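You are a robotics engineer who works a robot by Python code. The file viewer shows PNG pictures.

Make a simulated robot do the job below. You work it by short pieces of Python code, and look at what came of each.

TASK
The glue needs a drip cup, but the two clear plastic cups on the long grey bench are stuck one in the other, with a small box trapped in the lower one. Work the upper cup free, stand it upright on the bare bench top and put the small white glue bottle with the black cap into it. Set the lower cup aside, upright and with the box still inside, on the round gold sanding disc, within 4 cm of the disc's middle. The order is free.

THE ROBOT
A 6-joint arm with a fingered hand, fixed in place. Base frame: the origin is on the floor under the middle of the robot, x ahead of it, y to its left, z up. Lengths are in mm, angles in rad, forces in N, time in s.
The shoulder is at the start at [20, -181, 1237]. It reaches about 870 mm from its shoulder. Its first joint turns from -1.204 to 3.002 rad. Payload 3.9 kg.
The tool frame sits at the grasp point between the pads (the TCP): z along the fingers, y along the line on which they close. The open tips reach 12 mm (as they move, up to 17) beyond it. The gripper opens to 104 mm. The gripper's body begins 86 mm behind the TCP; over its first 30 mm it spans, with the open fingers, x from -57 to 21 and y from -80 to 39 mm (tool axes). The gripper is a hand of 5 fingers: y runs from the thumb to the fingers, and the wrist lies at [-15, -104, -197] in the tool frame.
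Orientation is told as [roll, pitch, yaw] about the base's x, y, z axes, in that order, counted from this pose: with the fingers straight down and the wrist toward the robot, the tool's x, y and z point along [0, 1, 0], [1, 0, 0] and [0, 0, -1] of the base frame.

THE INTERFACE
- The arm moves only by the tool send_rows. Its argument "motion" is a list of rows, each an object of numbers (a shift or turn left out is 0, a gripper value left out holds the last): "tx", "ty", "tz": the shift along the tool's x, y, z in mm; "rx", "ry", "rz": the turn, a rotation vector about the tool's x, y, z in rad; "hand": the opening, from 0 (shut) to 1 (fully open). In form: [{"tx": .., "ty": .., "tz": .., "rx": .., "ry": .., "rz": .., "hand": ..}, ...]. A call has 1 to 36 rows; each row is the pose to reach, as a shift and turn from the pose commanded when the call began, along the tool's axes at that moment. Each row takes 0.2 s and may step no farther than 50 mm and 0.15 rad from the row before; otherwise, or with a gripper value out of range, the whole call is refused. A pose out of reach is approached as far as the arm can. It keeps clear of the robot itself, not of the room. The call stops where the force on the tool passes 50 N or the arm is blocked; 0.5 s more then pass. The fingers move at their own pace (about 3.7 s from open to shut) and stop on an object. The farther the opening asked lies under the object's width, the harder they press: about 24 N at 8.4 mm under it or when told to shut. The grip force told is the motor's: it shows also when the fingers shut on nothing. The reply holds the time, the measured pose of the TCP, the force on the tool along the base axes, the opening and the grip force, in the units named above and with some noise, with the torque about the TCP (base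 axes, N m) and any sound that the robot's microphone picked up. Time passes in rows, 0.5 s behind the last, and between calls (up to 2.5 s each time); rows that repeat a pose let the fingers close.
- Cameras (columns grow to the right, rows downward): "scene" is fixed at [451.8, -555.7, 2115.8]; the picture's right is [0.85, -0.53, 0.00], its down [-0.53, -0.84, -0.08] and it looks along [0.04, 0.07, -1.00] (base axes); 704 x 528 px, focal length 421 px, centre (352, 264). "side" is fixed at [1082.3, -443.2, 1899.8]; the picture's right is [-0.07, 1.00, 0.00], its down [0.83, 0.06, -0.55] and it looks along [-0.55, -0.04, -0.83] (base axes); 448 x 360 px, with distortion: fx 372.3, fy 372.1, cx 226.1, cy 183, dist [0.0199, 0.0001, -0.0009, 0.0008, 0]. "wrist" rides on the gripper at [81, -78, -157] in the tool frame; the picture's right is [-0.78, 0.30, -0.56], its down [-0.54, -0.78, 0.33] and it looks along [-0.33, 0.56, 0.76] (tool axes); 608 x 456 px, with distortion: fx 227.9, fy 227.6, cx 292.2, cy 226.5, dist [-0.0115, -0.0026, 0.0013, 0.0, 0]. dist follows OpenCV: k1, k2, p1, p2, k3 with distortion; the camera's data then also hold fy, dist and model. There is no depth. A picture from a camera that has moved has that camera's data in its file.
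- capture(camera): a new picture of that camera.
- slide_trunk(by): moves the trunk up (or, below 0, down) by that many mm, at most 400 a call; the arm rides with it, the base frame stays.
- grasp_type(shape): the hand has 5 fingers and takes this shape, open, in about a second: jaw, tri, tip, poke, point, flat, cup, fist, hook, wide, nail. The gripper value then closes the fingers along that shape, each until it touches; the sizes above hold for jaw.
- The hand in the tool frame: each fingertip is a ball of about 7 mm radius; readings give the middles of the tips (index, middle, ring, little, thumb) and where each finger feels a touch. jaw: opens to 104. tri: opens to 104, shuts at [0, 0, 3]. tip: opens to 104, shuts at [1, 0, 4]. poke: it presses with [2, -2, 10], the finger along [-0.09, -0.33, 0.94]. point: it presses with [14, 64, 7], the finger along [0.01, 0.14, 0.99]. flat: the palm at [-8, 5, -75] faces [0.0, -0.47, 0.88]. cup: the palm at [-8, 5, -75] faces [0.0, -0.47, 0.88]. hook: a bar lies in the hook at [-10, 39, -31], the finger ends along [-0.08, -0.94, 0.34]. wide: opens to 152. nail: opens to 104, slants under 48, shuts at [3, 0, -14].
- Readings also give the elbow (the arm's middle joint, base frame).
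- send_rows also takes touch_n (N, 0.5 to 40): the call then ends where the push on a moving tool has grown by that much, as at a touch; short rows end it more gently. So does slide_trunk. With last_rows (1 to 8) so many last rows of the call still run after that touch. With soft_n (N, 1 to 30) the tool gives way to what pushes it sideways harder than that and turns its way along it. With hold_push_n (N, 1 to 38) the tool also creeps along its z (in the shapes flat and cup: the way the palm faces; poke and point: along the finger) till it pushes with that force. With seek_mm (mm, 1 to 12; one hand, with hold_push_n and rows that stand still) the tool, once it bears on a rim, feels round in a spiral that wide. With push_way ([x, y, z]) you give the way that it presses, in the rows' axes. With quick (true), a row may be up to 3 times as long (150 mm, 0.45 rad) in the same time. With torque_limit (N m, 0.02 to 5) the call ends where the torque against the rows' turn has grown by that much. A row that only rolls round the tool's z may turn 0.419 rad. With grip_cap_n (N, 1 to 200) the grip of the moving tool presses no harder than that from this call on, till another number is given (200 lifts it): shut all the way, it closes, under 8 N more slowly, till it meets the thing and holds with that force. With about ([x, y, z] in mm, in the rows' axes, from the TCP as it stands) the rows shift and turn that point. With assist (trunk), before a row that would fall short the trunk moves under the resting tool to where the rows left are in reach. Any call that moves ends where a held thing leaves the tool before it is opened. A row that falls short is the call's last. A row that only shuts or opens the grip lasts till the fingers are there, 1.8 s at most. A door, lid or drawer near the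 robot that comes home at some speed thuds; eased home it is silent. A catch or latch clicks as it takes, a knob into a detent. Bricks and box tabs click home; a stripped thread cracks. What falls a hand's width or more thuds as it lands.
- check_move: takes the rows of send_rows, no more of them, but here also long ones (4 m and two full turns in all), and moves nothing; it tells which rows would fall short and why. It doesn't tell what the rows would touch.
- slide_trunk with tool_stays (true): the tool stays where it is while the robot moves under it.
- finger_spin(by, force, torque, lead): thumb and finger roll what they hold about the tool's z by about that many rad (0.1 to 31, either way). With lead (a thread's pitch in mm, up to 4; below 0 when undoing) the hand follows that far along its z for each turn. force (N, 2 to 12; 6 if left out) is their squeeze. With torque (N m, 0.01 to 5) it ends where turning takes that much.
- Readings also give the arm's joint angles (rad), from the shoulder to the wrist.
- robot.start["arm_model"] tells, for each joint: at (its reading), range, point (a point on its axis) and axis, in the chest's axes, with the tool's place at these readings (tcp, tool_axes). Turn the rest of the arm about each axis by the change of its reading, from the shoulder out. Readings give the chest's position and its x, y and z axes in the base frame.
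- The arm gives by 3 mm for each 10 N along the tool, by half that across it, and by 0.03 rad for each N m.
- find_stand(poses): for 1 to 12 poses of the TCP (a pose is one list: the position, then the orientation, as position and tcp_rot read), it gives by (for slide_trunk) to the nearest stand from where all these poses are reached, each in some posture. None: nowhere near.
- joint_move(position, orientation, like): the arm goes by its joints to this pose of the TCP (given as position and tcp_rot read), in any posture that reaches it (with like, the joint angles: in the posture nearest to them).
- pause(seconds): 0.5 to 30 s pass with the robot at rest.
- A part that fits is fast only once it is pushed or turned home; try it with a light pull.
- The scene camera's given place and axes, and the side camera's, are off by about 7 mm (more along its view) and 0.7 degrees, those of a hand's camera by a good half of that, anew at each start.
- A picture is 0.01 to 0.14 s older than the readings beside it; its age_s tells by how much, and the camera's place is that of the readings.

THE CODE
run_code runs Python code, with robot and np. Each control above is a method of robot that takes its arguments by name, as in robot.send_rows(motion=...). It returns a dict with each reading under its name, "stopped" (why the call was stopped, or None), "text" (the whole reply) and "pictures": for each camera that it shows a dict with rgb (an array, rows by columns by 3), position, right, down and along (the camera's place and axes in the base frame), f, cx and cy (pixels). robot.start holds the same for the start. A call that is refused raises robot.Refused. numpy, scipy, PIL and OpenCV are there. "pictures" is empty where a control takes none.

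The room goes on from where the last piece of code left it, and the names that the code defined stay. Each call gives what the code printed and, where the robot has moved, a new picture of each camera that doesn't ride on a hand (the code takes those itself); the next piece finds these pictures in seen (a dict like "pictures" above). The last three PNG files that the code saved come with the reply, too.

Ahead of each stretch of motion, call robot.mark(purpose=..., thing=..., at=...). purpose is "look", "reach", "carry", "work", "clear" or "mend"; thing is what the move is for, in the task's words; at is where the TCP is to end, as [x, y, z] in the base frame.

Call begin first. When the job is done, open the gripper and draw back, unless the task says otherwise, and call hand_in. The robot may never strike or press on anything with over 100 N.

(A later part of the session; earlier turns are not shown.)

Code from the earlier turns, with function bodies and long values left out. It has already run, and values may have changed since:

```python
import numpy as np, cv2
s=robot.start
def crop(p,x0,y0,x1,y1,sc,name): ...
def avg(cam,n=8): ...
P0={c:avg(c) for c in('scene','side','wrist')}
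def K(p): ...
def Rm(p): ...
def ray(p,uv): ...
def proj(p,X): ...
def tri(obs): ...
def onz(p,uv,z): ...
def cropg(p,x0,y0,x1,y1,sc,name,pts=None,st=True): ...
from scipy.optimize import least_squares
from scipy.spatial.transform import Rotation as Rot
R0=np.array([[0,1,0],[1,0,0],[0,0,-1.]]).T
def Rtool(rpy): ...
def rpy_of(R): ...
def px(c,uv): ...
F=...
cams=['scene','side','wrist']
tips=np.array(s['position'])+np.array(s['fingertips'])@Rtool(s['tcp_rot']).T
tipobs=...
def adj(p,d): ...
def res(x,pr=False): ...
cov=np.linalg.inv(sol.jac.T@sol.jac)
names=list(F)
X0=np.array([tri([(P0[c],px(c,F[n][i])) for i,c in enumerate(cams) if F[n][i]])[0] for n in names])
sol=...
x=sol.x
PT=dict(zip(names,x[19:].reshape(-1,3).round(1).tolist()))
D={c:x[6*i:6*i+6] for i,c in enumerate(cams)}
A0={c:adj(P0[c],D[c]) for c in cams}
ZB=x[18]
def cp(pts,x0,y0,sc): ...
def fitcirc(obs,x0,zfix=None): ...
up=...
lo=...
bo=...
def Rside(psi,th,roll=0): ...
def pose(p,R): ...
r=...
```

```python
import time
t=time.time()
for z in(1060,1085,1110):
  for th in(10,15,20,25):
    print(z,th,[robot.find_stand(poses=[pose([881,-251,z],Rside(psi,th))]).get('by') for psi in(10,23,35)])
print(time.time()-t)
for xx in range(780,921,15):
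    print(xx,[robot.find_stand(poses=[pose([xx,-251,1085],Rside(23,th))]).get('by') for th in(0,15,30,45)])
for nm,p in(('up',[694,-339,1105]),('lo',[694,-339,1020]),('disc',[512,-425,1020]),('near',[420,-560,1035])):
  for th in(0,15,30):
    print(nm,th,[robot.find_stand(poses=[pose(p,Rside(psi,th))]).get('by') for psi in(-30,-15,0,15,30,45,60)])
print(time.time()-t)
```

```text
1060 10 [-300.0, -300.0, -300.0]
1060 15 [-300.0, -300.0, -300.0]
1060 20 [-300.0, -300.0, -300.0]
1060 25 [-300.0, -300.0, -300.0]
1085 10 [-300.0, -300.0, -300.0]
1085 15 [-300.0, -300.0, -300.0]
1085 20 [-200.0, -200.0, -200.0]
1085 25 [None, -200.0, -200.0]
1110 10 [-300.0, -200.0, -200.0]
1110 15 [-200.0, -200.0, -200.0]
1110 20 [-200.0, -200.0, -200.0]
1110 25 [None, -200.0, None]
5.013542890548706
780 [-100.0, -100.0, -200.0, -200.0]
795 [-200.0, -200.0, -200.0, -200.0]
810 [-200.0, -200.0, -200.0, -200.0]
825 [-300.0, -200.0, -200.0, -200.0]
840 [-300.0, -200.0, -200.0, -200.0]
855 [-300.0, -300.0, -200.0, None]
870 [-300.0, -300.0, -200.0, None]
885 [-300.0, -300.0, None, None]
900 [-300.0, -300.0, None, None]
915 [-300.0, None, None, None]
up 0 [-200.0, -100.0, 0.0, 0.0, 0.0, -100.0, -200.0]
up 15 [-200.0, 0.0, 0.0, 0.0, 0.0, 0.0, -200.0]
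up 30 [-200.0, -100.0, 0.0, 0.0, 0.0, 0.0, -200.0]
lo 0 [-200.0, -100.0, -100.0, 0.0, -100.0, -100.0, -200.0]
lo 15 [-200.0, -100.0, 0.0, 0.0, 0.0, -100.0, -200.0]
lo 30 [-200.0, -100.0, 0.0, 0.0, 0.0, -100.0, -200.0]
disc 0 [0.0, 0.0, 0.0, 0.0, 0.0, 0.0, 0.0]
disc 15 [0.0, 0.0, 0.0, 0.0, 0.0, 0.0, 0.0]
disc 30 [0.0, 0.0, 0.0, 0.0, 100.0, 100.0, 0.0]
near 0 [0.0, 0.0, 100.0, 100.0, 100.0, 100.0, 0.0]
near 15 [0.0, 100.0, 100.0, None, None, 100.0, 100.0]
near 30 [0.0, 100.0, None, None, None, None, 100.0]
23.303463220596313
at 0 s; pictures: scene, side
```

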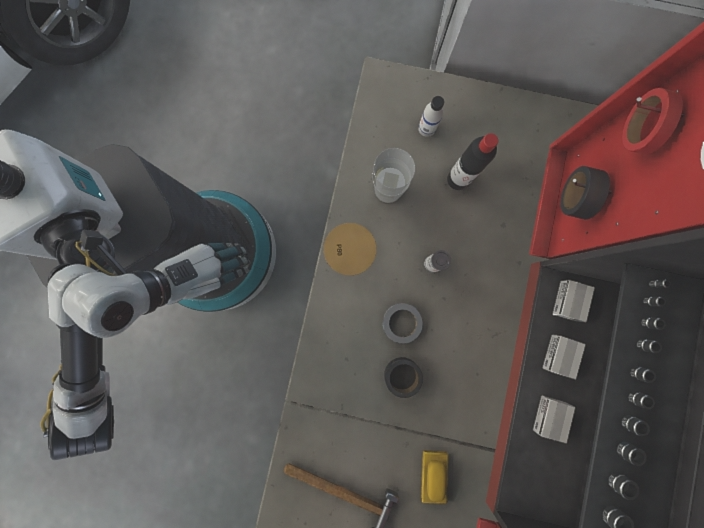

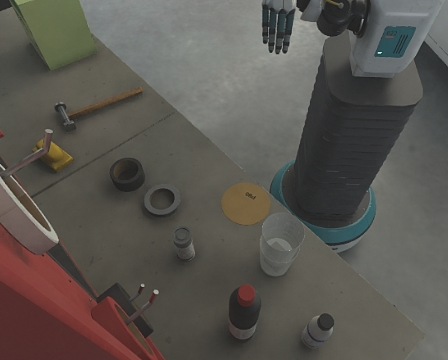

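```python
am=s['arm_model'];AT=np.array(am['at']);RG=np.array(am['range']);PTS=np.array(am['point']);AX=np.array(am['axis'])
def fk(q,ch):
    R=np.eye(3);t=np.zeros(3);pts=[]
    for i in range(7):
        pts.append(R@PTS[i]+t)
        if i==2: continue
        Ri=Rot.from_rotvec(AX[i]/np.linalg.norm(AX[i])*(q[i]-AT[i])).as_matrix()
        t=t+R@(PTS[i]-Ri@PTS[i]);R=R@Ri
    cp_,cR=ch
    return cR@(R@np.array(am['tcp'])+t)+cp_,cR@R@np.array(am['tool_axes']).T,np.array(pts)@cR.T+cp_
def chest(r): return np.array(r['chest position']),np.array(r['chest axes']).T
IDX=[0,1,3,4,5,6]
def ik(p,R,q0,ch):
    def f(v):
        q=np.zeros(7);q[IDX]=v;a,b,_=fk(q,ch);return np.r_[a-p,200*Rot.from_matrix(b@R.T).as_rotvec(),0.3*(v-q0[IDX])]
    r=least_squares(f,np.clip(q0[IDX],RG[IDX,0]+1e-4,RG[IDX,1]-1e-4),bounds=(RG[IDX,0],RG[IDX,1]));q=np.zeros(7);q[IDX]=r.x
    return q,np.linalg.norm(r.fun[:6])
def interp(p0,Ra,p1,Rb,u): return np.array(p0)+(np.array(p1)-p0)*u,Rot.from_rotvec(Rot.from_matrix(Rb@Ra.T).as_rotvec()*u).as_matrix()@Ra
def sim(wps,q,ch,n=6):
    p,R,_=fk(q,ch)
    for nm,p1,R1 in wps:
        em=0;m5=9
        for u in np.linspace(0,1,n+1)[1:]:
            a,b=interp(p,R,p1,R1,u);q,e=ik(a,b,q,ch);em=max(em,e);m5=min(m5,abs(q[5]))
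        p,R=np.array(p1,float),R1;pts=fk(q,ch)[2]
        print(nm,q[IDX].round(2),'err %.1f min|q5| %.2f'%(em,m5),'elb',pts[3].round(),'wr',pts[5].round())
    return q
c0=chest(s);ch=(c0[0]+[30,0,-200],c0[1])
for psi,th in((15,15),(30,15),(0,15)):
  print(psi,th)
  sim([('pre',np.array([694,-339,1025])-110*Rside(psi,0)[:,2],Rside(psi,th)),('lo',[694,-339,1025],Rside(psi,th)),('disc',[512,-425,1025],Rside(psi-10,th)),('up',[512,-425,1170],Rside(psi-10,th)),('set',[690,-345,1030],Rside(psi,th)),('preg',[780,-280,1100],Rside(23,20)),('glue',[875,-251,1085],Rside(23,20)),('lift',[780,-300,1225],Rside(20,20)),('over',[690,-345,1225],Rside(15,20)),('in',[690,-345,1090],Rside(15,20))],AT.copy(),ch)
e0=onz(A0['scene'],px('scene',(560,51)),ZB);e1=onz(A0['scene'],px('scene',(232,1460)),ZB);print(e0,e1)
```

```text
15 15
pre [ 0.54  0.46  2.17 -0.07 -1.41  1.85] err 37.8 min|q5| 1.28 elb [ 219. -329.  792.] wr [ 373. -317. 1062.]
lo [ 0.79  0.17  1.76 -0.27 -1.2   1.69] err 0.0 min|q5| 1.20 elb [ 294. -237.  819.] wr [ 479. -288. 1062.]
disc [ 0.14  1.14  2.37  0.03 -1.46  2.57] err 5.6 min|q5| 1.27 elb [  94. -482.  902.] wr [ 314. -331. 1062.]
up [ 0.33  1.8   2.32  0.59 -1.32  2.86] err 4.3 min|q5| 1.32 elb [  58. -504. 1117.] wr [ 309. -338. 1207.]
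set [-0.42  2.57  1.74  1.04 -0.33  3.  ] err 91.6 min|q5| 0.33 elb [ 200. -361. 1273.] wr [ 499. -352. 1174.]
preg [-0.49  2.57  1.5   0.94  0.06  3.  ] err 110.0 min|q5| 0.01 elb [ 217. -361. 1262.] wr [ 525. -385. 1200.]
glue [-0.67  2.57  1.27  0.99  0.29  3.  ] err 183.6 min|q5| 0.10 elb [ 254. -361. 1228.] wr [ 559. -424. 1175.]
lift [-0.38  2.57  1.45  0.95  0.04  3.  ] err 169.2 min|q5| 0.04 elb [ 189. -361. 1280.] wr [ 503. -395. 1271.]
over [-0.18  2.57  1.7   0.99 -0.32  3.  ] err 97.4 min|q5| 0.01 elb [ 140. -361. 1302.] wr [ 455. -355. 1285.]
in [-0.33  2.57  1.76  1.01 -0.36  3.  ] err 62.7 min|q5| 0.33 elb [ 178. -361. 1286.] wr [ 484. -346. 1208.]
30 15
pre [ 0.35  0.99  2.1   0.41 -0.99  2.08] err 41.1 min|q5| 0.99 elb [ 135. -457.  873.] wr [ 378. -401. 1062.]
lo [ 0.76  0.36  1.8   0.17 -1.16  1.59] err 0.0 min|q5| 1.09 elb [ 276. -299.  824.] wr [ 473. -346. 1062.]
disc [ 0.15  1.18  2.33  0.14 -1.32  2.51] err 41.9 min|q5| 1.05 elb [  95. -487.  915.] wr [ 325. -343. 1068.]
up [ 0.67  1.31  2.24  0.67 -1.42  2.26] err 40.2 min|q5| 1.37 elb [ 126. -501.  985.] wr [ 302. -382. 1217.]
set [ 0.76  0.39  1.81  0.19 -1.17  1.6 ] err 1.2 min|q5| 1.17 elb [ 274. -308.  827.] wr [ 469. -352. 1067.]
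preg [ 1.18  0.04  1.32 -0.24 -1.19  1.53] err 0.0 min|q5| 1.19 elb [ 363. -195.  927.] wr [ 564. -258. 1153.]
glue [ 1.45 -0.01  0.6  -0.41 -0.77  1.73] err 0.0 min|q5| 0.77 elb [ 382. -176. 1014.] wr [ 659. -229. 1138.]
lift [ 1.52  0.05  1.04 -0.28 -1.25  1.52] err 0.0 min|q5| 0.88 elb [ 382. -199. 1039.] wr [ 565. -267. 1278.]
over [ 1.38  0.14  1.47 -0.26 -1.54  1.47] err 0.0 min|q5| 1.31 elb [ 377. -228.  994.] wr [ 479. -293. 1278.]
in [ 1.    0.17  1.71 -0.23 -1.42  1.57] err 0.0 min|q5| 1.42 elb [ 335. -239.  875.] wr [ 479. -293. 1143.]
0 15
pre [ 0.65  0.02  2.08 -0.64 -1.43  1.69] err 27.7 min|q5| 1.43 elb [ 266. -188.  784.] wr [ 390. -235. 1062.]
lo [ 0.83  0.02  1.63 -0.68 -1.21  1.86] err 0.0 min|q5| 1.21 elb [ 307. -187.  827.] wr [ 500. -235. 1062.]
disc [ 0.51  0.41  2.24 -0.49 -1.64  1.93] err 0.0 min|q5| 1.28 elb [ 215. -314.  781.] wr [ 339. -288. 1062.]
up [ 1.06  0.31  2.08 -0.53 -1.85  1.56] err 0.0 min|q5| 1.69 elb [ 335. -283.  899.] wr [ 339. -288. 1207.]
set [ 0.84  0.04  1.65 -0.66 -1.23  1.85] err 0.0 min|q5| 1.23 elb [ 308. -193.  828.] wr [ 496. -241. 1067.]
preg [ 1.18  0.04  1.32 -0.24 -1.19  1.53] err 0.0 min|q5| 1.19 elb [ 363. -195.  927.] wr [ 564. -258. 1153.]
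glue [ 1.45 -0.01  0.6  -0.41 -0.77  1.73] err 0.0 min|q5| 0.77 elb [ 382. -176. 1014.] wr [ 659. -229. 1138.]
lift [ 1.52  0.05  1.04 -0.28 -1.25  1.52] err 0.0 min|q5| 0.88 elb [ 382. -199. 1039.] wr [ 565. -267. 1278.]
over [ 1.38  0.14  1.47 -0.26 -1.54  1.47] err 0.0 min|q5| 1.31 elb [ 377. -228.  994.] wr [ 479. -293. 1278.]
in [ 1.    0.17  1.71 -0.23 -1.42  1.57] err 0.0 min|q5| 1.42 elb [ 335. -239.  875.] wr [ 479. -293. 1143.]
[853.14379934  24.04135267 929.34071898] [ -91.37990042 -918.67440268  929.34071898]
at 0 s; pictures: none, as the robot has not moved
```

```python
ch=(c0[0]+[28,0,-230],c0[1])
CUP=np.array([694.4,-339.3]);DISC=np.array([512.,-425]);
Rg=Rside(5,10);pre=np.r_[CUP,1030]-105*Rside(5,0)[:,2]
qpre,e=ik(pre,Rg,np.array([.65,.1,0,2.08,-.5,-1.4,1.7]),ch);print(qpre,e)
sim([('lo',np.r_[CUP,1022],Rg),('disc',np.r_[DISC,1022],Rside(-5,10)),('up',np.r_[DISC,1165],Rside(-5,10)),('set',[700,-325,1030],Rside(3,10)),('preg',[780,-290,1110],Rside(23,20)),('glue',[881,-251,1088],Rside(23,20)),('lift',[800,-290,1225],Rside(20,20)),('over',[700,-325,1225],Rside(10,20)),('in',[700,-325,1090],Rside(10,20))],qpre,ch)
qa,e=ik(pre+[0,0,230],Rg,qpre,c0);print(qa,e)
for u in np.linspace(0,1,11):
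    p,R,pts=fk(AT+(qa-AT)*u,c0);print(round(u,1),p.round(),R[:,2].round(2),pts[3].round(),pts[5].round())
print(Rot.from_matrix(Rg@R0.T).as_rotvec())
```

```text
[ 0.6881033   0.14233014  0.          2.10010772 -0.45950742 -1.4155701
  1.73766194] 7.336165231782521e-05
lo [ 0.84  0.06  1.67 -0.56 -1.15  1.84] err 0.0 min|q5| 1.15 elb [ 306. -202.  799.] wr [ 489. -252. 1041.]
disc [ 0.48  0.55  2.29 -0.34 -1.59  2.05] err 0.0 min|q5| 1.23 elb [ 196. -356.  766.] wr [ 325. -304. 1041.]
up [ 1.07  0.39  2.11 -0.37 -1.81  1.64] err 0.0 min|q5| 1.64 elb [ 326. -307.  876.] wr [ 325. -304. 1184.]
set [ 0.87  0.    1.63 -0.66 -1.16  1.86] err 0.0 min|q5| 1.16 elb [ 314. -182.  808.] wr [ 498. -231. 1049.]
preg [ 1.28  0.06  1.25 -0.22 -1.22  1.51] err 0.0 min|q5| 1.17 elb [ 371. -201.  931.] wr [ 564. -268. 1163.]
glue [ 1.61 -0.01  0.36 -0.44 -0.7   1.78] err 0.0 min|q5| 0.70 elb [ 379. -177. 1038.] wr [ 665. -229. 1141.]
lift [ 1.68  0.03  0.77 -0.31 -1.14  1.57] err 0.0 min|q5| 0.81 elb [ 376. -191. 1061.] wr [ 585. -257. 1278.]
over [ 1.49  0.04  1.31 -0.44 -1.5   1.53] err 0.0 min|q5| 1.22 elb [ 380. -196.  998.] wr [ 494. -255. 1278.]
in [ 1.11  0.05  1.59 -0.43 -1.42  1.58] err 0.0 min|q5| 1.42 elb [ 353. -199.  875.] wr [ 494. -255. 1143.]
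[ 0.72889127  0.12447688  0.          1.99189526 -0.47652626 -1.3492116
  1.7569809 ] 8.727167334700814e-05
0.0 [ 256. -355. 1329.] [-0. -0. -1.] [ -80. -480. 1342.] [ 152. -370. 1526.]
0.1 [ 314. -369. 1340.] [ 0.16  0.05 -0.99] [ -29. -502. 1311.] [ 180. -386. 1518.]
0.2 [ 370. -378. 1350.] [ 0.31  0.11 -0.94] [  22. -511. 1274.] [ 209. -398. 1503.]
0.3 [ 421. -384. 1357.] [ 0.45  0.19 -0.87] [  71. -510. 1235.] [ 238. -406. 1483.]
0.4 [ 466. -388. 1360.] [ 0.58  0.26 -0.77] [ 117. -496. 1194.] [ 267. -409. 1458.]
0.5 [ 506. -390. 1357.] [ 0.69  0.3  -0.66] [ 158. -471. 1152.] [ 294. -404. 1428.]
0.6 [ 538. -391. 1347.] [ 0.78  0.32 -0.53] [ 193. -436. 1113.] [ 320. -391. 1396.]
0.7 [ 563. -388. 1331.] [ 0.86  0.3  -0.41] [ 220. -392. 1076.] [ 342. -370. 1363.]
0.8 [ 580. -381. 1310.] [ 0.92  0.26 -0.31] [ 240. -341. 1045.] [ 361. -341. 1332.]
0.9 [ 589. -368. 1285.] [ 0.96  0.18 -0.23] [ 250. -283. 1021.] [ 375. -305. 1303.]
1.0 [ 590. -348. 1260.] [ 0.98  0.09 -0.17] [ 253. -222. 1004.] [ 385. -262. 1279.]
[ 1.1148067  -1.02153213 -1.21741459]
at 0 s; pictures: none, as the robot has not moved
```

```python
last=s
def cur(): return np.array(last['position'],float),Rtool(last['tcp_rot'])
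def mkrows(poses,hands=None,base=None):
    p0,Rc=base or cur();rows=[]
    for i,(p,R) in enumerate(poses):
        d=Rc.T@(np.array(p)-p0);w=Rot.from_matrix(Rc.T@R).as_rotvec()
        r=dict(zip(('tx','ty','tz','rx','ry','rz'),map(float,np.r_[d,w])))
        if hands is not None:
            h=hands[i] if hasattr(hands,'__len__') else hands
            if h is not None: r['hand']=float(h)
        rows.append(r)
    return rows
def steps(poses):
    P=[cur()]+list(poses)
    return round(max(np.linalg.norm(b[0]-a[0]) for a,b in zip(P,P[1:])),1),round(max(Rot.from_matrix(a[1].T@b[1]).magnitude() for a,b in zip(P,P[1:])),3)
def did(r):
    global last
    last=r;print(r['text']);print('--');return r
def ease(n): u=np.linspace(0,1,n+1)[1:];return (1-np.cos(np.pi*u))/2
pA,RA,_=fk(AT,c0);off=cur()[0]-pA;dR=Rot.from_matrix(cur()[1]@RA.T).as_rotvec()
path=[]
for u in ease(24):
    p,R,_=fk(AT+(qa-AT)*u,c0);path.append((p+off*(1-u),Rot.from_rotvec(dR*(1-u)).as_matrix()@Rot.from_matrix(R).as_matrix()))
print(steps(path));ck=robot.check_move(motion=mkrows(path));print(ck)
```

```text
(np.float64(29.5), 0.141)
{'stopped': None, 'text': 'every row is in reach\nfingertips at the last pose, as now bent (base frame): [[600.0, -403.0, 1267.0], [598.0, -404.0, 1250.0], [591.0, -405.0, 1234.0], [570.0, -405.0, 1223.0], [588.0, -287.0, 1261.0]]', 'every row is in reach': '', 'fingertips at the last pose, as now bent (base frame)': [[600.0, -403.0, 1267.0], [598.0, -404.0, 1250.0], [591.0, -405.0, 1234.0], [570.0, -405.0, 1223.0], [588.0, -287.0, 1261.0]], 'pictures': {}}
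at 0 s; pictures: scene, side
```

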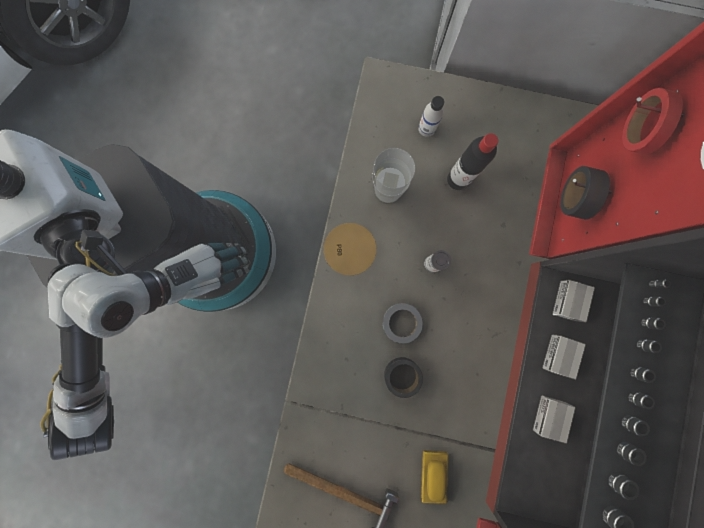

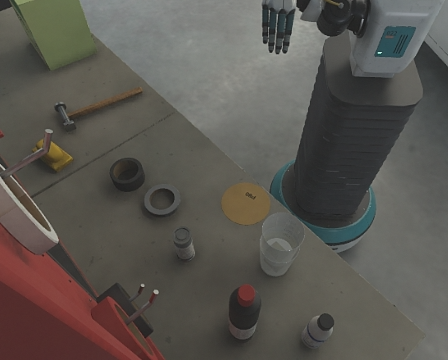

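```python
robot.mark(purpose='reach',thing='lower clear plastic cup',at=[697,-339,1022])
did(robot.grasp_type(shape='wide'))
did(robot.send_rows(motion=mkrows(path)))
r1=last;P1={c:avg(c,6) for c in cams}
def circ(c,z,r,n=40): a=np.linspace(0,2*np.pi,n,endpoint=False);return np.c_[c[0]+r*np.cos(a),c[1]+r*np.sin(a),np.full(n,z)]
model=np.r_[circ(CUP,1120.7,48.5),circ(CUP,1048.4,48.8),circ(CUP,929.3,39.3),circ(PT['glue'],1095.9,16,16),circ(PT['glue'],929.3,25,20)]
cropg(adj(P1['wrist'],D['wrist']),0,0,608,456,2,'a.png',model)
```

```text
clock: 0.9
position: [254.5, -360.3, 1326.7]
tcp_rot: [0.0, -0.003, 0.0]
wrist_force: [0.2, 0.2, -0.5]
ft_torque: [-0.01, 0.03, 0.02]
grip_width: 147.3
grip_force: 0.0
shape: wide
fingertips: [[5.7, 82.5, -12.7], [-11.1, 79.8, -11.0], [-27.7, 78.6, -13.1], [-44.8, 73.8, -34.5], [0.6, -82.7, -12.9]]
joint angles: [1.011, 2.012, 0.0, 2.29, 2.114, -1.546, 0.637]
elbow: [-81.0, -479.5, 1337.3]
trunk travel left (down, up): [-341.0, 116.0]
chest position: [-20.4, -4.5, 1237.9]
chest axes: [[0.9994, 0.0001, -0.036], [0.0, 1.0, 0.0037], [0.036, -0.0037, 0.9993]]
--
clock: 5.6
position: [572.2, -385.1, 1320.4]
tcp_rot: [1.185, -0.299, -1.141]
wrist_force: [0.2, 0.4, 0.2]
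ft_torque: [0.02, 0.03, 0.0]
grip_width: 152.2
grip_force: 0.0
shape: wide
fingertips: [[5.5, 81.3, -14.5], [-11.3, 83.3, -13.3], [-27.8, 83.4, -17.6], [-46.1, 78.0, -38.1], [0.4, -84.1, -14.8]]
joint angles: [-0.087, 2.04, 0.0, 2.072, 0.178, -0.784, 3.028]
elbow: [67.9, -474.9, 1383.1]
out of reach, approached as far as the arm can: row 17 (row 17: joint 6 at its end (1 is at the shoulder); short by 16.0 mm and 0.105 rad)
joints allow a turn about the tool's z of: [0.0, -0.698]
trunk travel left (down, up): [-341.0, 116.0]
chest position: [-19.3, -5.3, 1236.3]
chest axes: [[0.9993, 0.0001, -0.0374], [0.0, 1.0, 0.0037], [0.0374, -0.0037, 0.9993]]
--
at 6 s; pictures: scene, side, a.png
```

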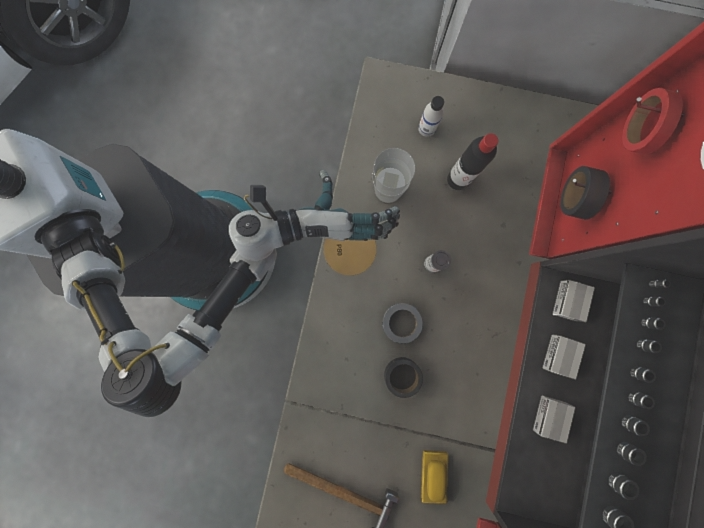

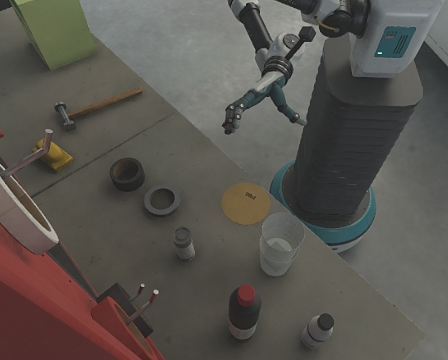

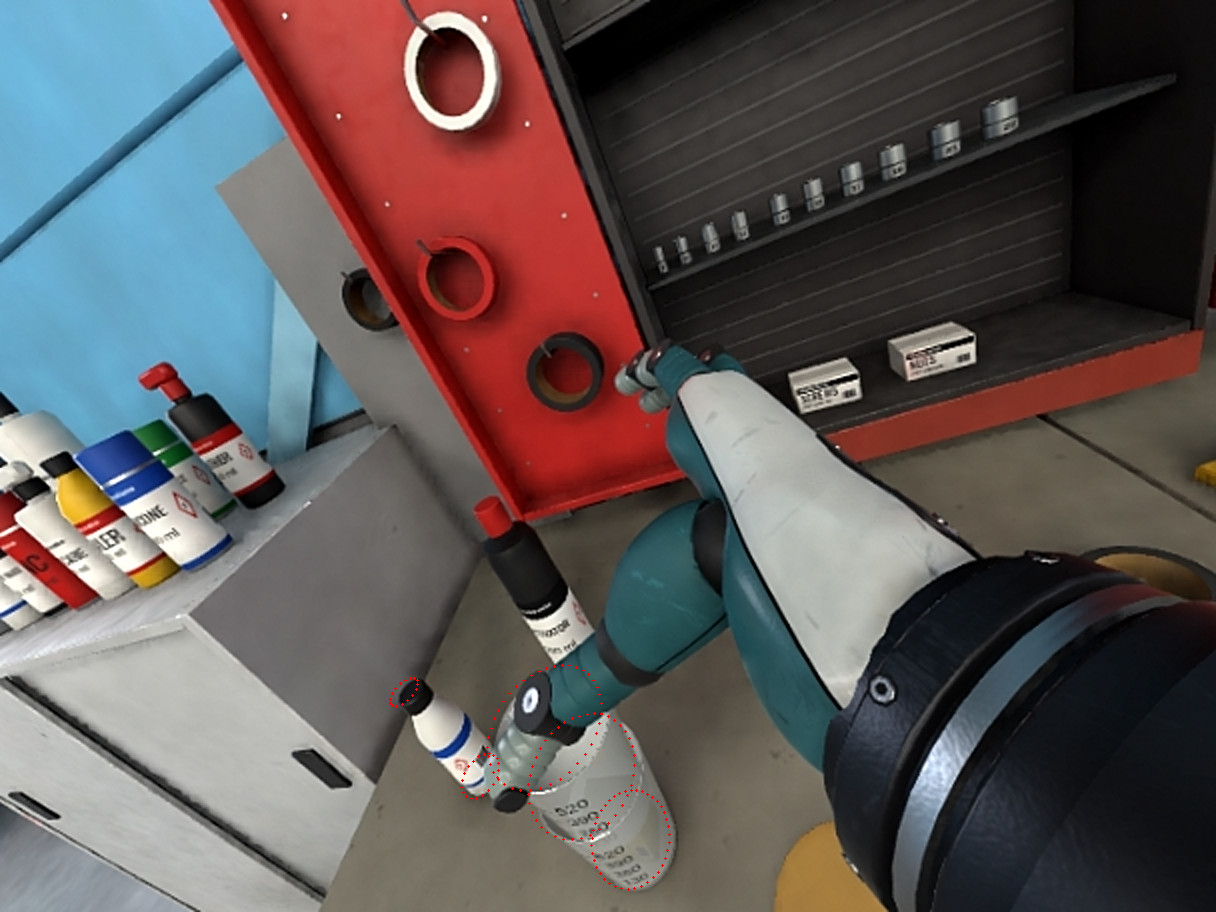

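```python
q=np.array(last['joint angles'])
for u in np.linspace(0,1,11):
    p,R,pts=fk(q+(qa-q)*u,chest(last));print(round(u,1),p.round(),R[:,2].round(2),pts[3].round(),pts[5].round())
```

```text
0.0 [ 574. -381. 1323.] [ 0.89  0.28 -0.36] [  70. -477. 1381.] [ 354. -352. 1350.]
0.1 [ 561. -417. 1333.] [ 0.93  0.24 -0.28] [  55. -500. 1325.] [ 341. -377. 1341.]
0.2 [ 549. -448. 1335.] [ 0.96  0.18 -0.21] [  50. -512. 1265.] [ 331. -395. 1328.]
0.3 [ 540. -471. 1329.] [ 0.98  0.13 -0.15] [  55. -511. 1205.] [ 327. -405. 1311.]
0.4 [ 535. -486. 1317.] [ 0.99  0.08 -0.11] [  70. -498. 1147.] [ 327. -407. 1294.]
0.5 [ 536. -491. 1302.] [ 1.    0.03 -0.09] [  94. -474. 1095.] [ 333. -400. 1278.]
0.6 [ 541. -485. 1285.] [ 1.   -0.   -0.08] [ 124. -439. 1052.] [ 342. -386. 1265.]
0.7 [ 552. -468. 1270.] [ 1.   -0.01 -0.09] [ 158. -395. 1020.] [ 354. -364. 1257.]
0.8 [ 565. -439. 1260.] [ 0.99 -0.01 -0.11] [ 193. -343. 1001.] [ 366. -335. 1256.]
0.9 [ 579. -399. 1255.] [ 0.99  0.03 -0.14] [ 226. -285.  995.] [ 378. -301. 1263.]
1.0 [ 591. -349. 1258.] [ 0.98  0.09 -0.17] [ 254. -223. 1002.] [ 386. -262. 1277.]
at 6 s; pictures: none, as the robot has not moved
```

```python
robot.mark(purpose='reach',thing='lower clear plastic cup',at=[697,-339,1022])
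pp=pose(pre+[0,0,230],Rg)
did(robot.joint_move(position=pp[:3],orientation=pp[3:],like=[float(v) for v in qa]))
r2=last;P2={c:avg(c,6) for c in cams}
cropg(adj(P2['wrist'],D['wrist']),0,0,608,456,2,'a.png',model)
```

```text
clock: 13.7
position: [590.8, -349.4, 1260.9]
tcp_rot: [1.391, 0.001, -1.483]
wrist_force: [-0.7, -0.1, 0.3]
ft_torque: [0.01, 0.0, 0.06]
grip_width: 152.2
grip_force: 0.2
shape: wide
fingertips: [[5.5, 81.3, -14.5], [-11.3, 83.3, -13.3], [-27.8, 83.4, -17.6], [-46.1, 78.0, -38.1], [0.4, -84.1, -14.8]]
joint angles: [-0.403, 2.491, 0.0, 2.159, 0.316, -1.161, -2.375]
elbow: [159.6, -381.2, 1462.2]
trunk travel left (down, up): [-341.0, 116.0]
chest position: [-19.3, -3.5, 1236.4]
chest axes: [[0.9993, 0.0001, -0.0378], [0.0, 1.0, 0.0031], [0.0378, -0.0031, 0.9993]]
--
at 14 s; pictures: scene, side, a.png
```

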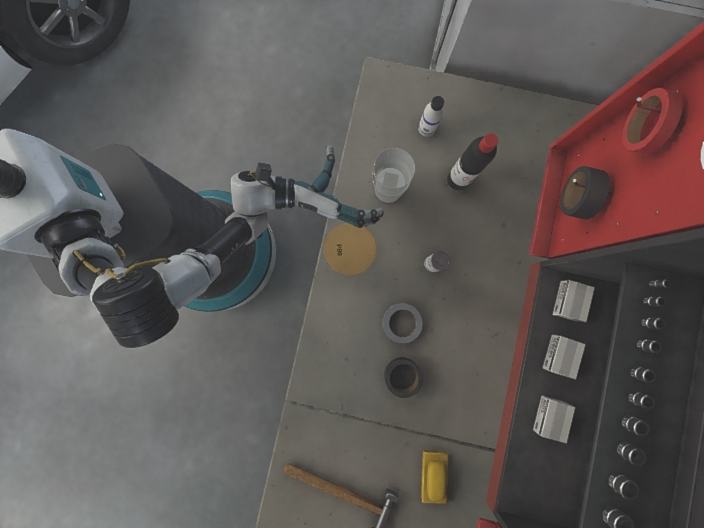

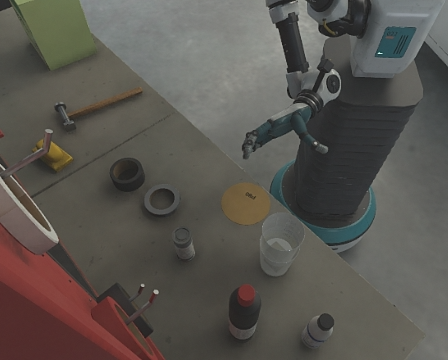

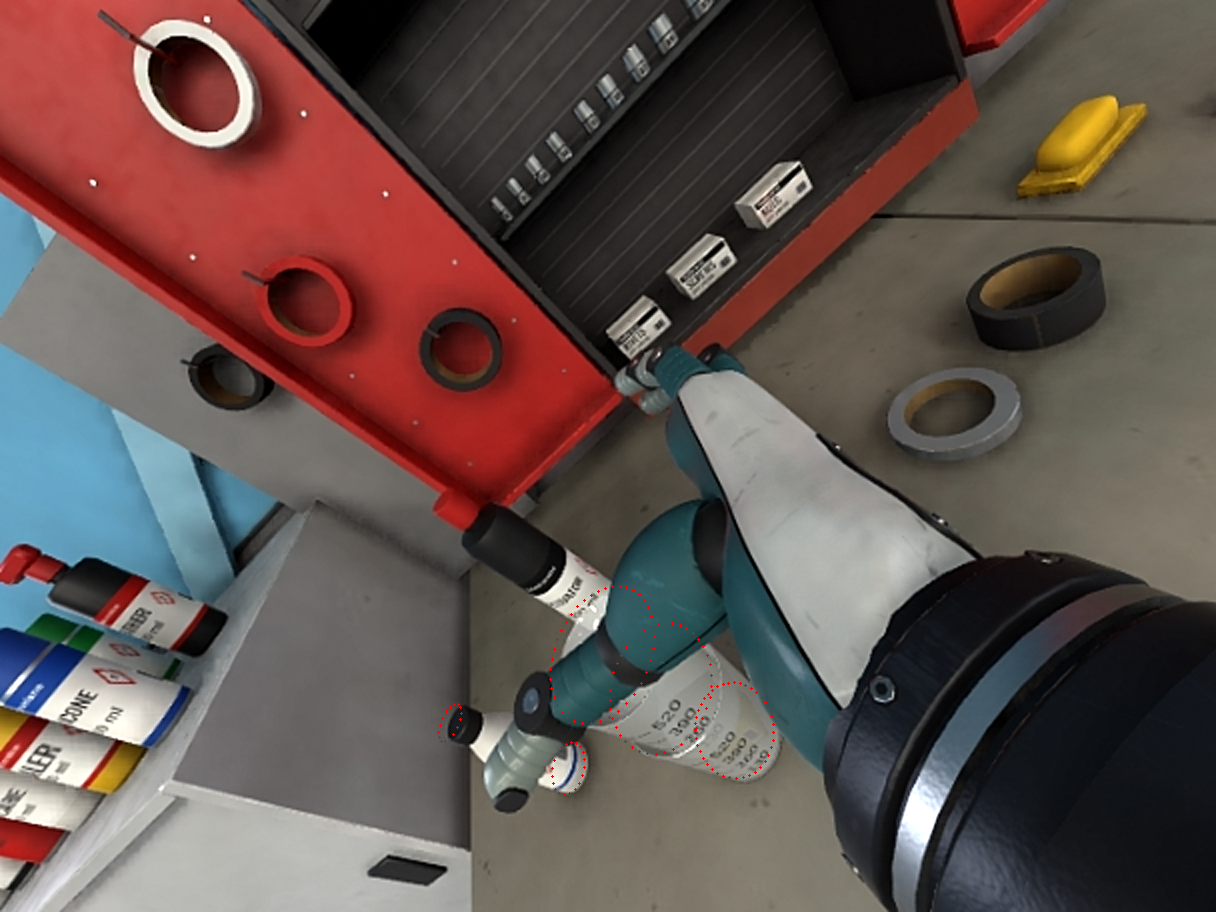

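```python
for p,R in (([694,-339,1252],Rg),([780,-290,1300],Rside(23,20)),([694,-339,1252],Rside(30,10)),([694,-339,1022],Rg),([694,-339,1022],Rside(30,10))):
    print(p,robot.check_move(motion=mkrows([(p,R)]))['text'],'\n')
def allik(p,R,ch,n=40):
    rng=np.random.default_rng(0);out=[]
    for i in range(n):
        q,e=ik(np.array(p,float),R,rng.uniform(RG[:,0],RG[:,1]),ch)
        if e<1 and not any(np.abs(q-o).max()<.05 for o in out): out.append(q)
    return out
for q in allik(*cur(),chest(last)): print(q.round(2),fk(q,chest(last))[2][3].round())
print(fk(np.array(last['joint angles']),chest(last))[:2],cur())
```

```text
[694, -339, 1252] would fall short: row 1 (row 1: joint 2 at its end (1 is at the shoulder); short by 79.0 mm and 0.0 rad; another posture of the arm reaches the last pose; with assist the robot looks for a place from which the rows are in reach)
fingertips at the last pose, as now bent (base frame): [[687.0, -421.0, 1260.0], [686.0, -422.0, 1243.0], [679.0, -424.0, 1227.0], [655.0, -420.0, 1213.0], [671.0, -256.0, 1254.0]] 

[780, -290, 1300] would fall short: row 1 (row 1: joint 2 at its end (1 is at the shoulder); short by 168.0 mm and 0.279 rad; another posture of the arm reaches the last pose; with assist the robot looks for a place from which the rows are in reach)
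fingertips at the last pose, as now bent (base frame): [[801.0, -369.0, 1311.0], [797.0, -372.0, 1294.0], [788.0, -376.0, 1280.0], [762.0, -381.0, 1270.0], [733.0, -217.0, 1305.0]] 

[694, -339, 1252] every row is in reach
fingertips at the last pose, as now bent (base frame): [[723.0, -416.0, 1260.0], [722.0, -417.0, 1243.0], [716.0, -422.0, 1227.0], [693.0, -428.0, 1213.0], [638.0, -273.0, 1254.0]] 

[694, -339, 1022] would fall short: row 1 (row 1: joint 2 at its end (1 is at the shoulder); short by 185.0 mm and 0.0 rad; another posture of the arm reaches the last pose; with assist the robot looks for a place from which the rows are in reach)
fingertips at the last pose, as now bent (base frame): [[689.0, -421.0, 1030.0], [687.0, -422.0, 1013.0], [680.0, -424.0, 997.0], [656.0, -420.0, 983.0], [672.0, -256.0, 1024.0]] 

[694, -339, 1022] would fall short: row 1 (row 1: joint 1, 2 at its end (1 is at the shoulder); short by 26.0 mm and 0.035 rad; another posture of the arm reaches the last pose; with assist the robot looks for a place from which the rows are in reach)
fingertips at the last pose, as now bent (base frame): [[724.0, -416.0, 1030.0], [723.0, -417.0, 1013.0], [718.0, -422.0, 997.0], [694.0, -428.0, 983.0], [640.0, -273.0, 1024.0]] 

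[ 0.74  0.13  0.    1.99 -0.47 -1.36  1.75] [ 256. -224. 1005.]
[-0.4   2.47  0.    2.15  0.3  -1.16 -2.39] [ 159. -387. 1457.]
(array([ 590.5439351 , -343.95660875, 1262.22597547]), array([[ 0.17826356,  0.08645323,  0.98014948],
       [ 0.01803043, -0.99629655,  0.08456744],
       [ 0.98385602,  0.00258108, -0.17914859]])) (array([ 590.8, -349.4, 1260.9]), array([[ 0.17822667,  0.08768353,  0.98007492],
       [ 0.01470029, -0.99614788,  0.08644827],
       [ 0.98387964, -0.001     , -0.1788291 ]]))
at 14 s; pictures: scene, side
```

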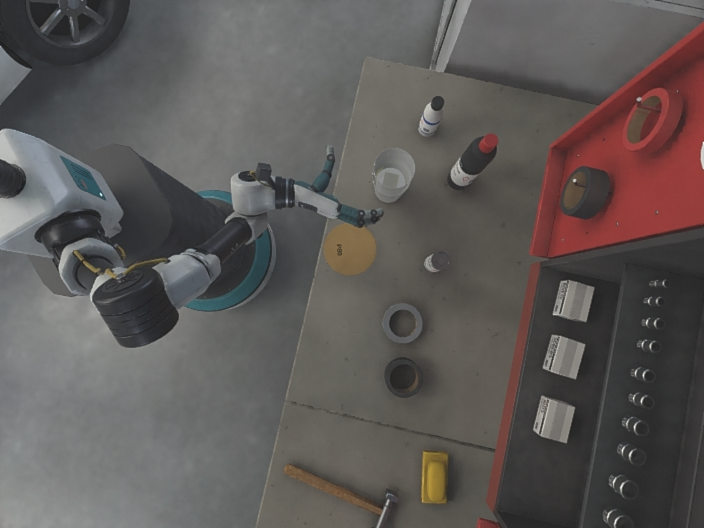

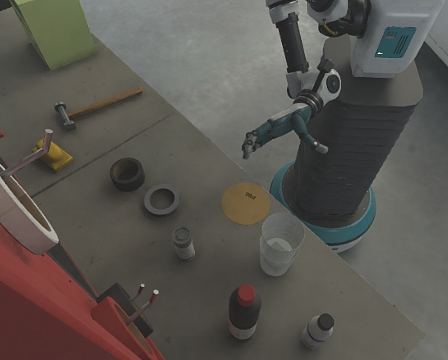

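```python
q=np.array(last['joint angles']);chn=chest(last)
Rg=Rside(2,10);pre=np.r_[CUP,1030]-100*Rside(2,0)[:,2]
sols=allik(pre+[0,0,230],Rg,chn);print(sols)
qb=sols[0]
for u in np.linspace(0,1,11):
    p,R,pts=fk(q+(qb-q)*u,chn);print(round(u,1),p.round(),np.linalg.norm(p-cur()[0]).round(),R[:,2].round(2),pts[3].round(),pts[5].round())
print(robot.find_stand(poses=[pose(pre+[0,0,230],Rg)])['text'])
print(robot.check_move(motion=mkrows([(pre+[0,0,230],Rg)]))['text'])
```

```text
[array([ 0.75276387,  0.0626779 ,  0.        ,  1.95060279, -0.58024588,
       -1.33483541,  1.76306942]), array([-0.42988732,  2.56563   ,  0.        ,  2.15095863,  0.38495217,
       -1.18756853, -2.3170806 ])]
0.0 [ 591. -344. 1262.] 6.0 [ 0.98  0.08 -0.18] [ 161. -381. 1461.] [ 386. -257. 1283.]
0.1 [ 567. -408. 1316.] 84.0 [ 0.97 -0.03  0.24] [ 116. -438. 1423.] [ 370. -302. 1303.]
0.2 [ 531. -473. 1342.] 160.0 [ 0.79 -0.3   0.53] [  80. -480. 1366.] [ 353. -341. 1311.]
0.3 [ 494. -529. 1338.] 218.0 [ 0.53 -0.62  0.59] [  57. -505. 1296.] [ 338. -372. 1307.]
0.4 [ 469. -565. 1309.] 252.0 [ 0.28 -0.87  0.4 ] [  52. -511. 1220.] [ 329. -391. 1294.]
0.5 [ 462. -577. 1267.] 261.0 [ 0.16 -0.99  0.04] [  64. -497. 1145.] [ 327. -398. 1276.]
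0.6 [ 475. -562. 1227.] 245.0 [ 0.21 -0.92 -0.34] [  93. -465. 1080.] [ 334. -392. 1259.]
0.7 [ 504. -525. 1202.] 205.0 [ 0.4  -0.7  -0.59] [ 133. -416. 1030.] [ 348. -372. 1248.]
0.8 [ 540. -472. 1199.] 146.0 [ 0.66 -0.4  -0.64] [ 179. -353. 1000.] [ 365. -339. 1245.]
0.9 [ 572. -409. 1220.] 75.0 [ 0.87 -0.13 -0.47] [ 224. -280.  992.] [ 382. -296. 1256.]
1.0 [ 594. -343. 1260.] 8.0 [ 0.98  0.03 -0.17] [ 260. -201. 1006.] [ 394. -245. 1279.]
by: 0.0
every row is in reach
fingertips at the last pose, as now bent (base frame): [[583.0, -424.0, 1267.0], [582.0, -425.0, 1251.0], [575.0, -427.0, 1234.0], [551.0, -421.0, 1220.0], [576.0, -258.0, 1262.0]]
at 14 s; pictures: scene, side
```

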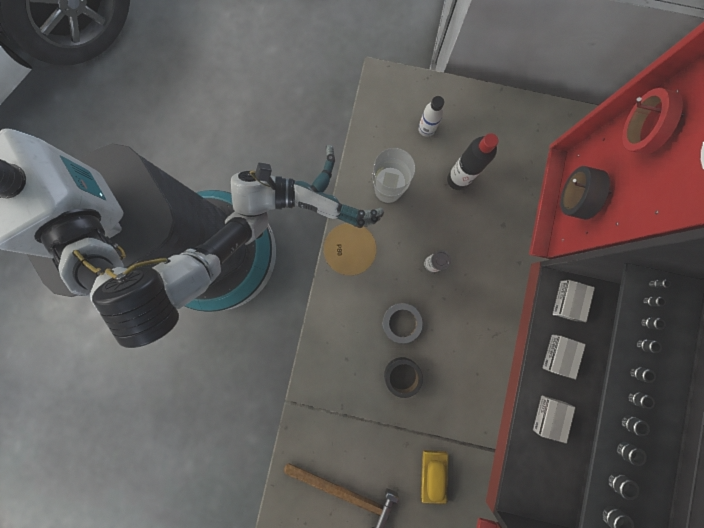

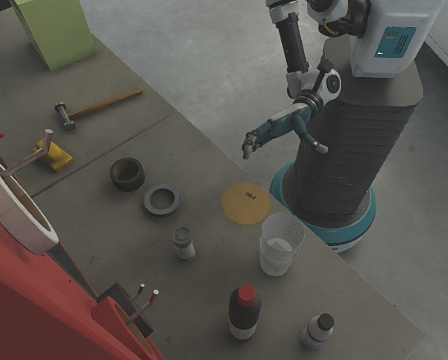

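```python
for psi,back in((-2,95),(-4,95),(-6,95),(0,70)):
    R=Rside(psi,10);p=np.r_[CUP,1260]-back*Rside(psi,0)[:,2]
    print(psi,back,[a.round(2) for a in allik(p,R,chn,20)])
    print(robot.find_stand(poses=[pose(p,R)])['text'])
    print(robot.check_move(motion=mkrows([(p,R)]))['text'].split('\n')[0])
```

```text
-2 95 [array([ 0.77,  0.46,  0.  ,  2.1 ,  2.84,  1.57, -1.27]), array([ 0.77, -0.01,  0.  ,  1.89, -0.72, -1.31,  1.79])]
by: 0.0
would fall short: row 1 (row 1: joint 2 at its end (1 is at the shoulder); short by 11.0 mm and 0.087 rad; another posture of the arm reaches the last pose; with assist the robot looks for a place from which the rows are in reach)
-4 95 [array([ 0.77,  0.4 ,  0.  ,  2.1 ,  2.76,  1.58, -1.3 ]), array([ 0.78, -0.04,  0.  ,  1.87, -0.78, -1.3 ,  1.81])]
by: 0.0
would fall short: row 1 (row 1: joint 2 at its end (1 is at the shoulder); short by 14.0 mm and 0.122 rad; another posture of the arm reaches the last pose; with assist the robot looks for a place from which the rows are in reach)
-6 95 [array([ 0.78,  0.34,  0.  ,  2.1 ,  2.68,  1.59, -1.33]), array([ 0.79, -0.07,  0.  ,  1.84, -0.84, -1.3 ,  1.83])]
by: 0.0
would fall short: row 1 (row 1: joint 2 at its end (1 is at the shoulder); short by 18.0 mm and 0.157 rad; another posture of the arm reaches the last pose; with assist the robot looks for a place from which the rows are in reach)
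0 70 [array([ 0.81,  0.02,  0.  ,  1.81, -0.66, -1.27,  1.82])]
by: 0.0
would fall short: row 1 (row 1: joint 2 at its end (1 is at the shoulder); short by 24.0 mm and 0.052 rad; another posture of the arm reaches the last pose; with assist the robot looks for a place from which the rows are in reach)
at 14 s; pictures: scene, side
```

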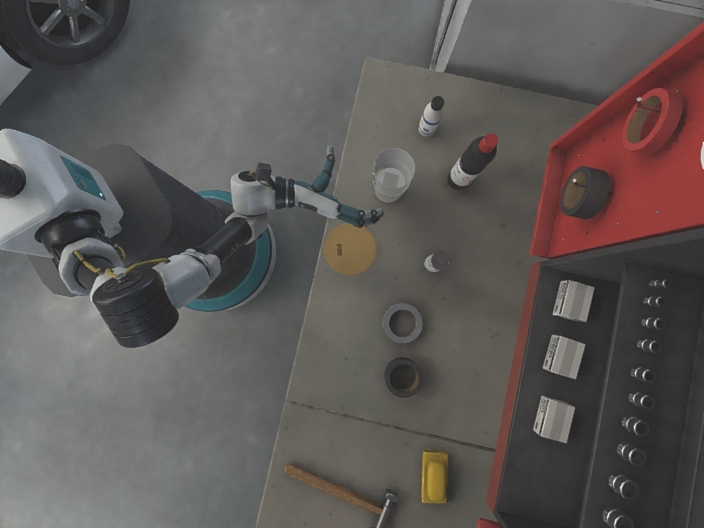

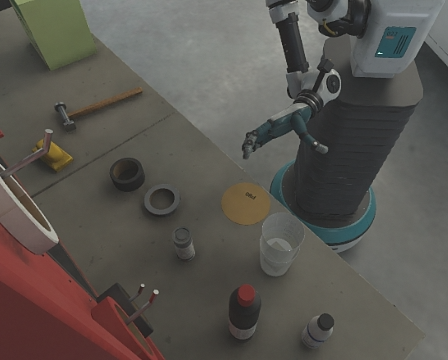

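```python
Rg=Rside(1,10);pre=np.r_[CUP,1030]-60*Rside(1,0)[:,2]
sols=allik(pre+[0,0,240],Rg,chn,30);print(sols)
assert len(sols)==1
pp=pose(pre+[0,0,240],Rg)
robot.mark(purpose='mend',thing='arm posture for the lower cup',at=pp[:3])
try:
    did(robot.joint_move(position=pp[:3],orientation=pp[3:],like=[float(v) for v in sols[0]]))
except robot.Refused as e: print('refused',e)
```

```text
[array([ 0.84395928,  0.03540239,  0.        ,  1.77275591, -0.63318373,
       -1.26212565,  1.81109168])]
refused it found no way there; nothing moved
at 14 s; pictures: scene, side
```

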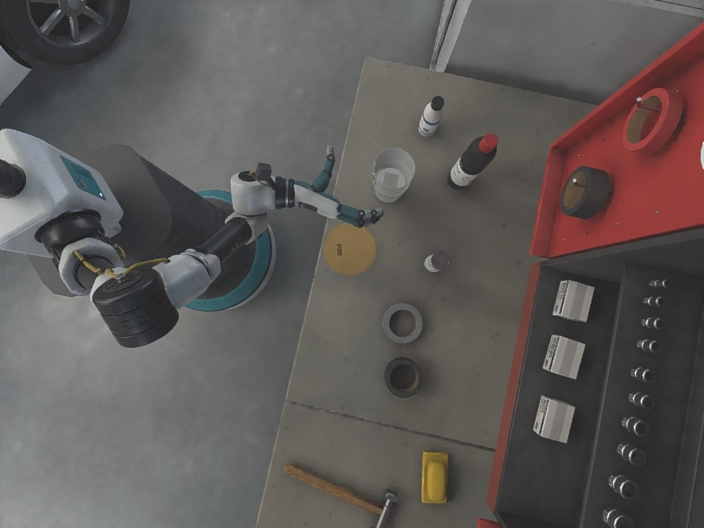

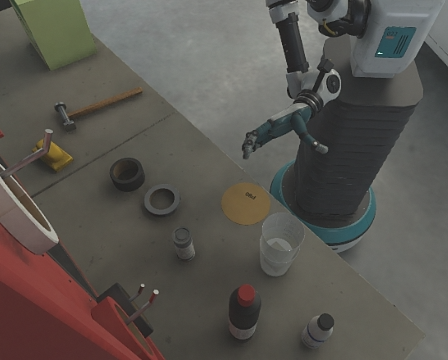

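```python
for p,R in (([694,-339,1252],Rside(5,10)),([780,-290,1300],Rside(23,20)),([694,-339,1022],Rside(5,10)),([600,-260,1270],Rside(25,10)),([620,-230,1270],Rside(35,10))):
    print(p,[a.round(2) for a in allik(p,R,chn,25)],robot.find_stand(poses=[pose(p,R)])['text'])
def dev(q0,q1,n=15):
    P=np.array([fk(q0+(q1-q0)*u,chn)[0] for u in np.linspace(0,1,n)]);a,b=P[0],P[-1];d=b-a
    t=np.clip((P-a)@d/(d@d+1e-9),0,1);u=np.linspace(0,1,n)
    return np.linalg.norm(P-a-t[:,None]*d,axis=1).max().round(),np.linalg.norm(P-a-u[:,None]*d,axis=1).max().round(),(min(a[2],b[2])-P[:,2].min()).round()
print(dev(np.array(r1['joint angles']),qa),dev(np.array(r1['joint angles']),np.array(r2['joint angles'])),dev(q,sols[0]))
for z in(1050,1100):print(onz(A0['side'],(335,103),z),onz(A0['side'],(418,103),z),onz(A0['side'],(323,85),z))
```

```text
[694, -339, 1252] [array([ 0.89,  0.06,  0.  ,  1.55, -0.58, -1.09,  1.88])] by: 0.0
[780, -290, 1300] [array([ 1.25,  0.06,  0.  ,  1.14, -0.23, -1.08,  1.55])] by: 0.0
[694, -339, 1022] [array([ 0.51,  0.09,  0.  ,  1.31, -0.94, -0.64,  2.47]), array([ 0.49,  0.33,  0.  ,  1.59,  2.66,  0.83, -0.96])] by: 0.0
[600, -260, 1270] [array([ 0.76,  0.63,  0.  ,  2.07, -2.86,  1.36, -1.3 ]), array([-0.38,  2.5 ,  0.  ,  2.13,  0.01, -0.91, -2.27]), array([ 0.76,  0.04,  0.  ,  2.09, -0.19, -1.39,  1.56])] by: 0.0
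[620, -230, 1270] [array([ 0.78,  0.59,  0.  ,  1.95, -2.71,  1.22, -1.44]), array([-0.43,  2.54,  0.  ,  1.99, -0.22, -0.73, -2.08]), array([ 0.78,  0.07,  0.  ,  2.04,  0.01, -1.35,  1.51])] by: 0.0
(np.float64(119.0), np.float64(135.0), np.float64(3.0)) (np.float64(75.0), np.float64(80.0), np.float64(0.0)) (np.float64(293.0), np.float64(304.0), np.float64(64.0))
[ 198.62908927 -157.67597009 1050.        ] [ 183.39994565  101.29862627 1050.        ] [ 117.62774634 -189.30324619 1050.        ]
[ 251.09179695 -174.47168691 1100.        ] [ 236.76346472   69.18443371 1100.        ] [ 174.8817236  -204.22819394 1100.        ]
at 14 s; pictures: scene, side
```

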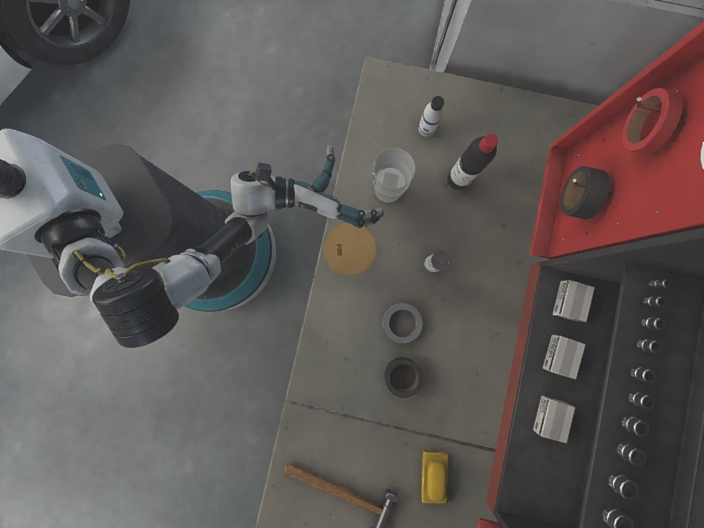

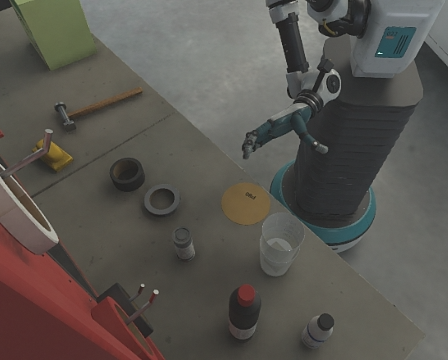

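```python
from scipy.optimize import minimize
qgoal=sols[0];pg,Rgl,_=fk(qgoal,chn)
def dv(q0,q1,n=11):
    P=np.array([fk(q0+(q1-q0)*u,chn)[0] for u in np.linspace(0,1,n)]);a,b=P[0],P[-1];d=b-a
    t=np.clip((P-a)@d/(d@d+1e-9),0,1)
    return np.linalg.norm(P-a-t[:,None]*d,axis=1).max(),(min(a[2],b[2])-P[:,2].min()),P[:,2].min()
def cost(v,q1max):
    qq=np.zeros(7);qq[IDX]=v;d,sk,zm=dv(q,qq);p,R,_=fk(qq,chn)
    return np.linalg.norm(p-pg)/200+Rot.from_matrix(R@Rgl.T).magnitude()+max(0,d-165)/10+max(0,sk-25)/10+max(0,1235-zm)/10+max(0,v[1]-q1max)*20+max(0,-1.9-v[4])*20+max(0,v[2]-2.3)*20
for q1max in(0.03,0.9):
    r=minimize(cost,qgoal[IDX],args=(q1max,),method='Nelder-Mead',options=dict(maxfev=1200,initial_simplex=np.r_[[qgoal[IDX]],qgoal[IDX]+.3*np.eye(6)]))
    qq=np.zeros(7);qq[IDX]=r.x;p,R,pts=fk(qq,chn);print(q1max,r.fun,qq.round(2),dv(q,qq),p.round(),R.round(2),[a.round(2) for a in allik(p,R,chn,20)])
```

```text
0.03 1.0438553123313157 [ 0.61  0.03  0.    2.19 -0.85 -1.24  1.94] (np.float64(164.9978280886514), np.float64(24.99565801744143), np.float64(1237.2303174559345)) [ 497. -359. 1299.] [[-0.11 -0.16  0.98]
 [ 0.01 -0.99 -0.16]
 [ 0.99 -0.    0.11]] [array([-0.36,  2.42,  0.  ,  2.42,  0.32, -1.73, -2.19]), array([ 0.61,  0.03,  0.  ,  2.19, -0.85, -1.24,  1.94]), array([ 0.61,  0.72,  0.  ,  2.43,  2.79,  1.69, -0.95])]
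0.9 0.780703317999027 [ 0.83  0.48  0.    2.17 -0.22 -1.68  1.82] (np.float64(164.99998875996712), np.float64(0.0), np.float64(1262.225975473376)) [ 514. -415. 1335.] [[ 0.17  0.02  0.98]
 [ 0.   -1.    0.02]
 [ 0.98  0.   -0.17]] [array([ 0.83,  1.13,  0.  ,  2.14, -2.78,  1.62, -0.97]), array([ 0.03,  1.98,  0.  ,  2.29,  0.38, -1.29, -3.  ]), array([ 0.02,  2.56,  0.  ,  2.06, -2.37,  0.92,  0.32]), array([ 0.83,  0.48,  0.  ,  2.17, -0.22, -1.68,  1.82])]
at 14 s; pictures: none, as the robot has not moved
```

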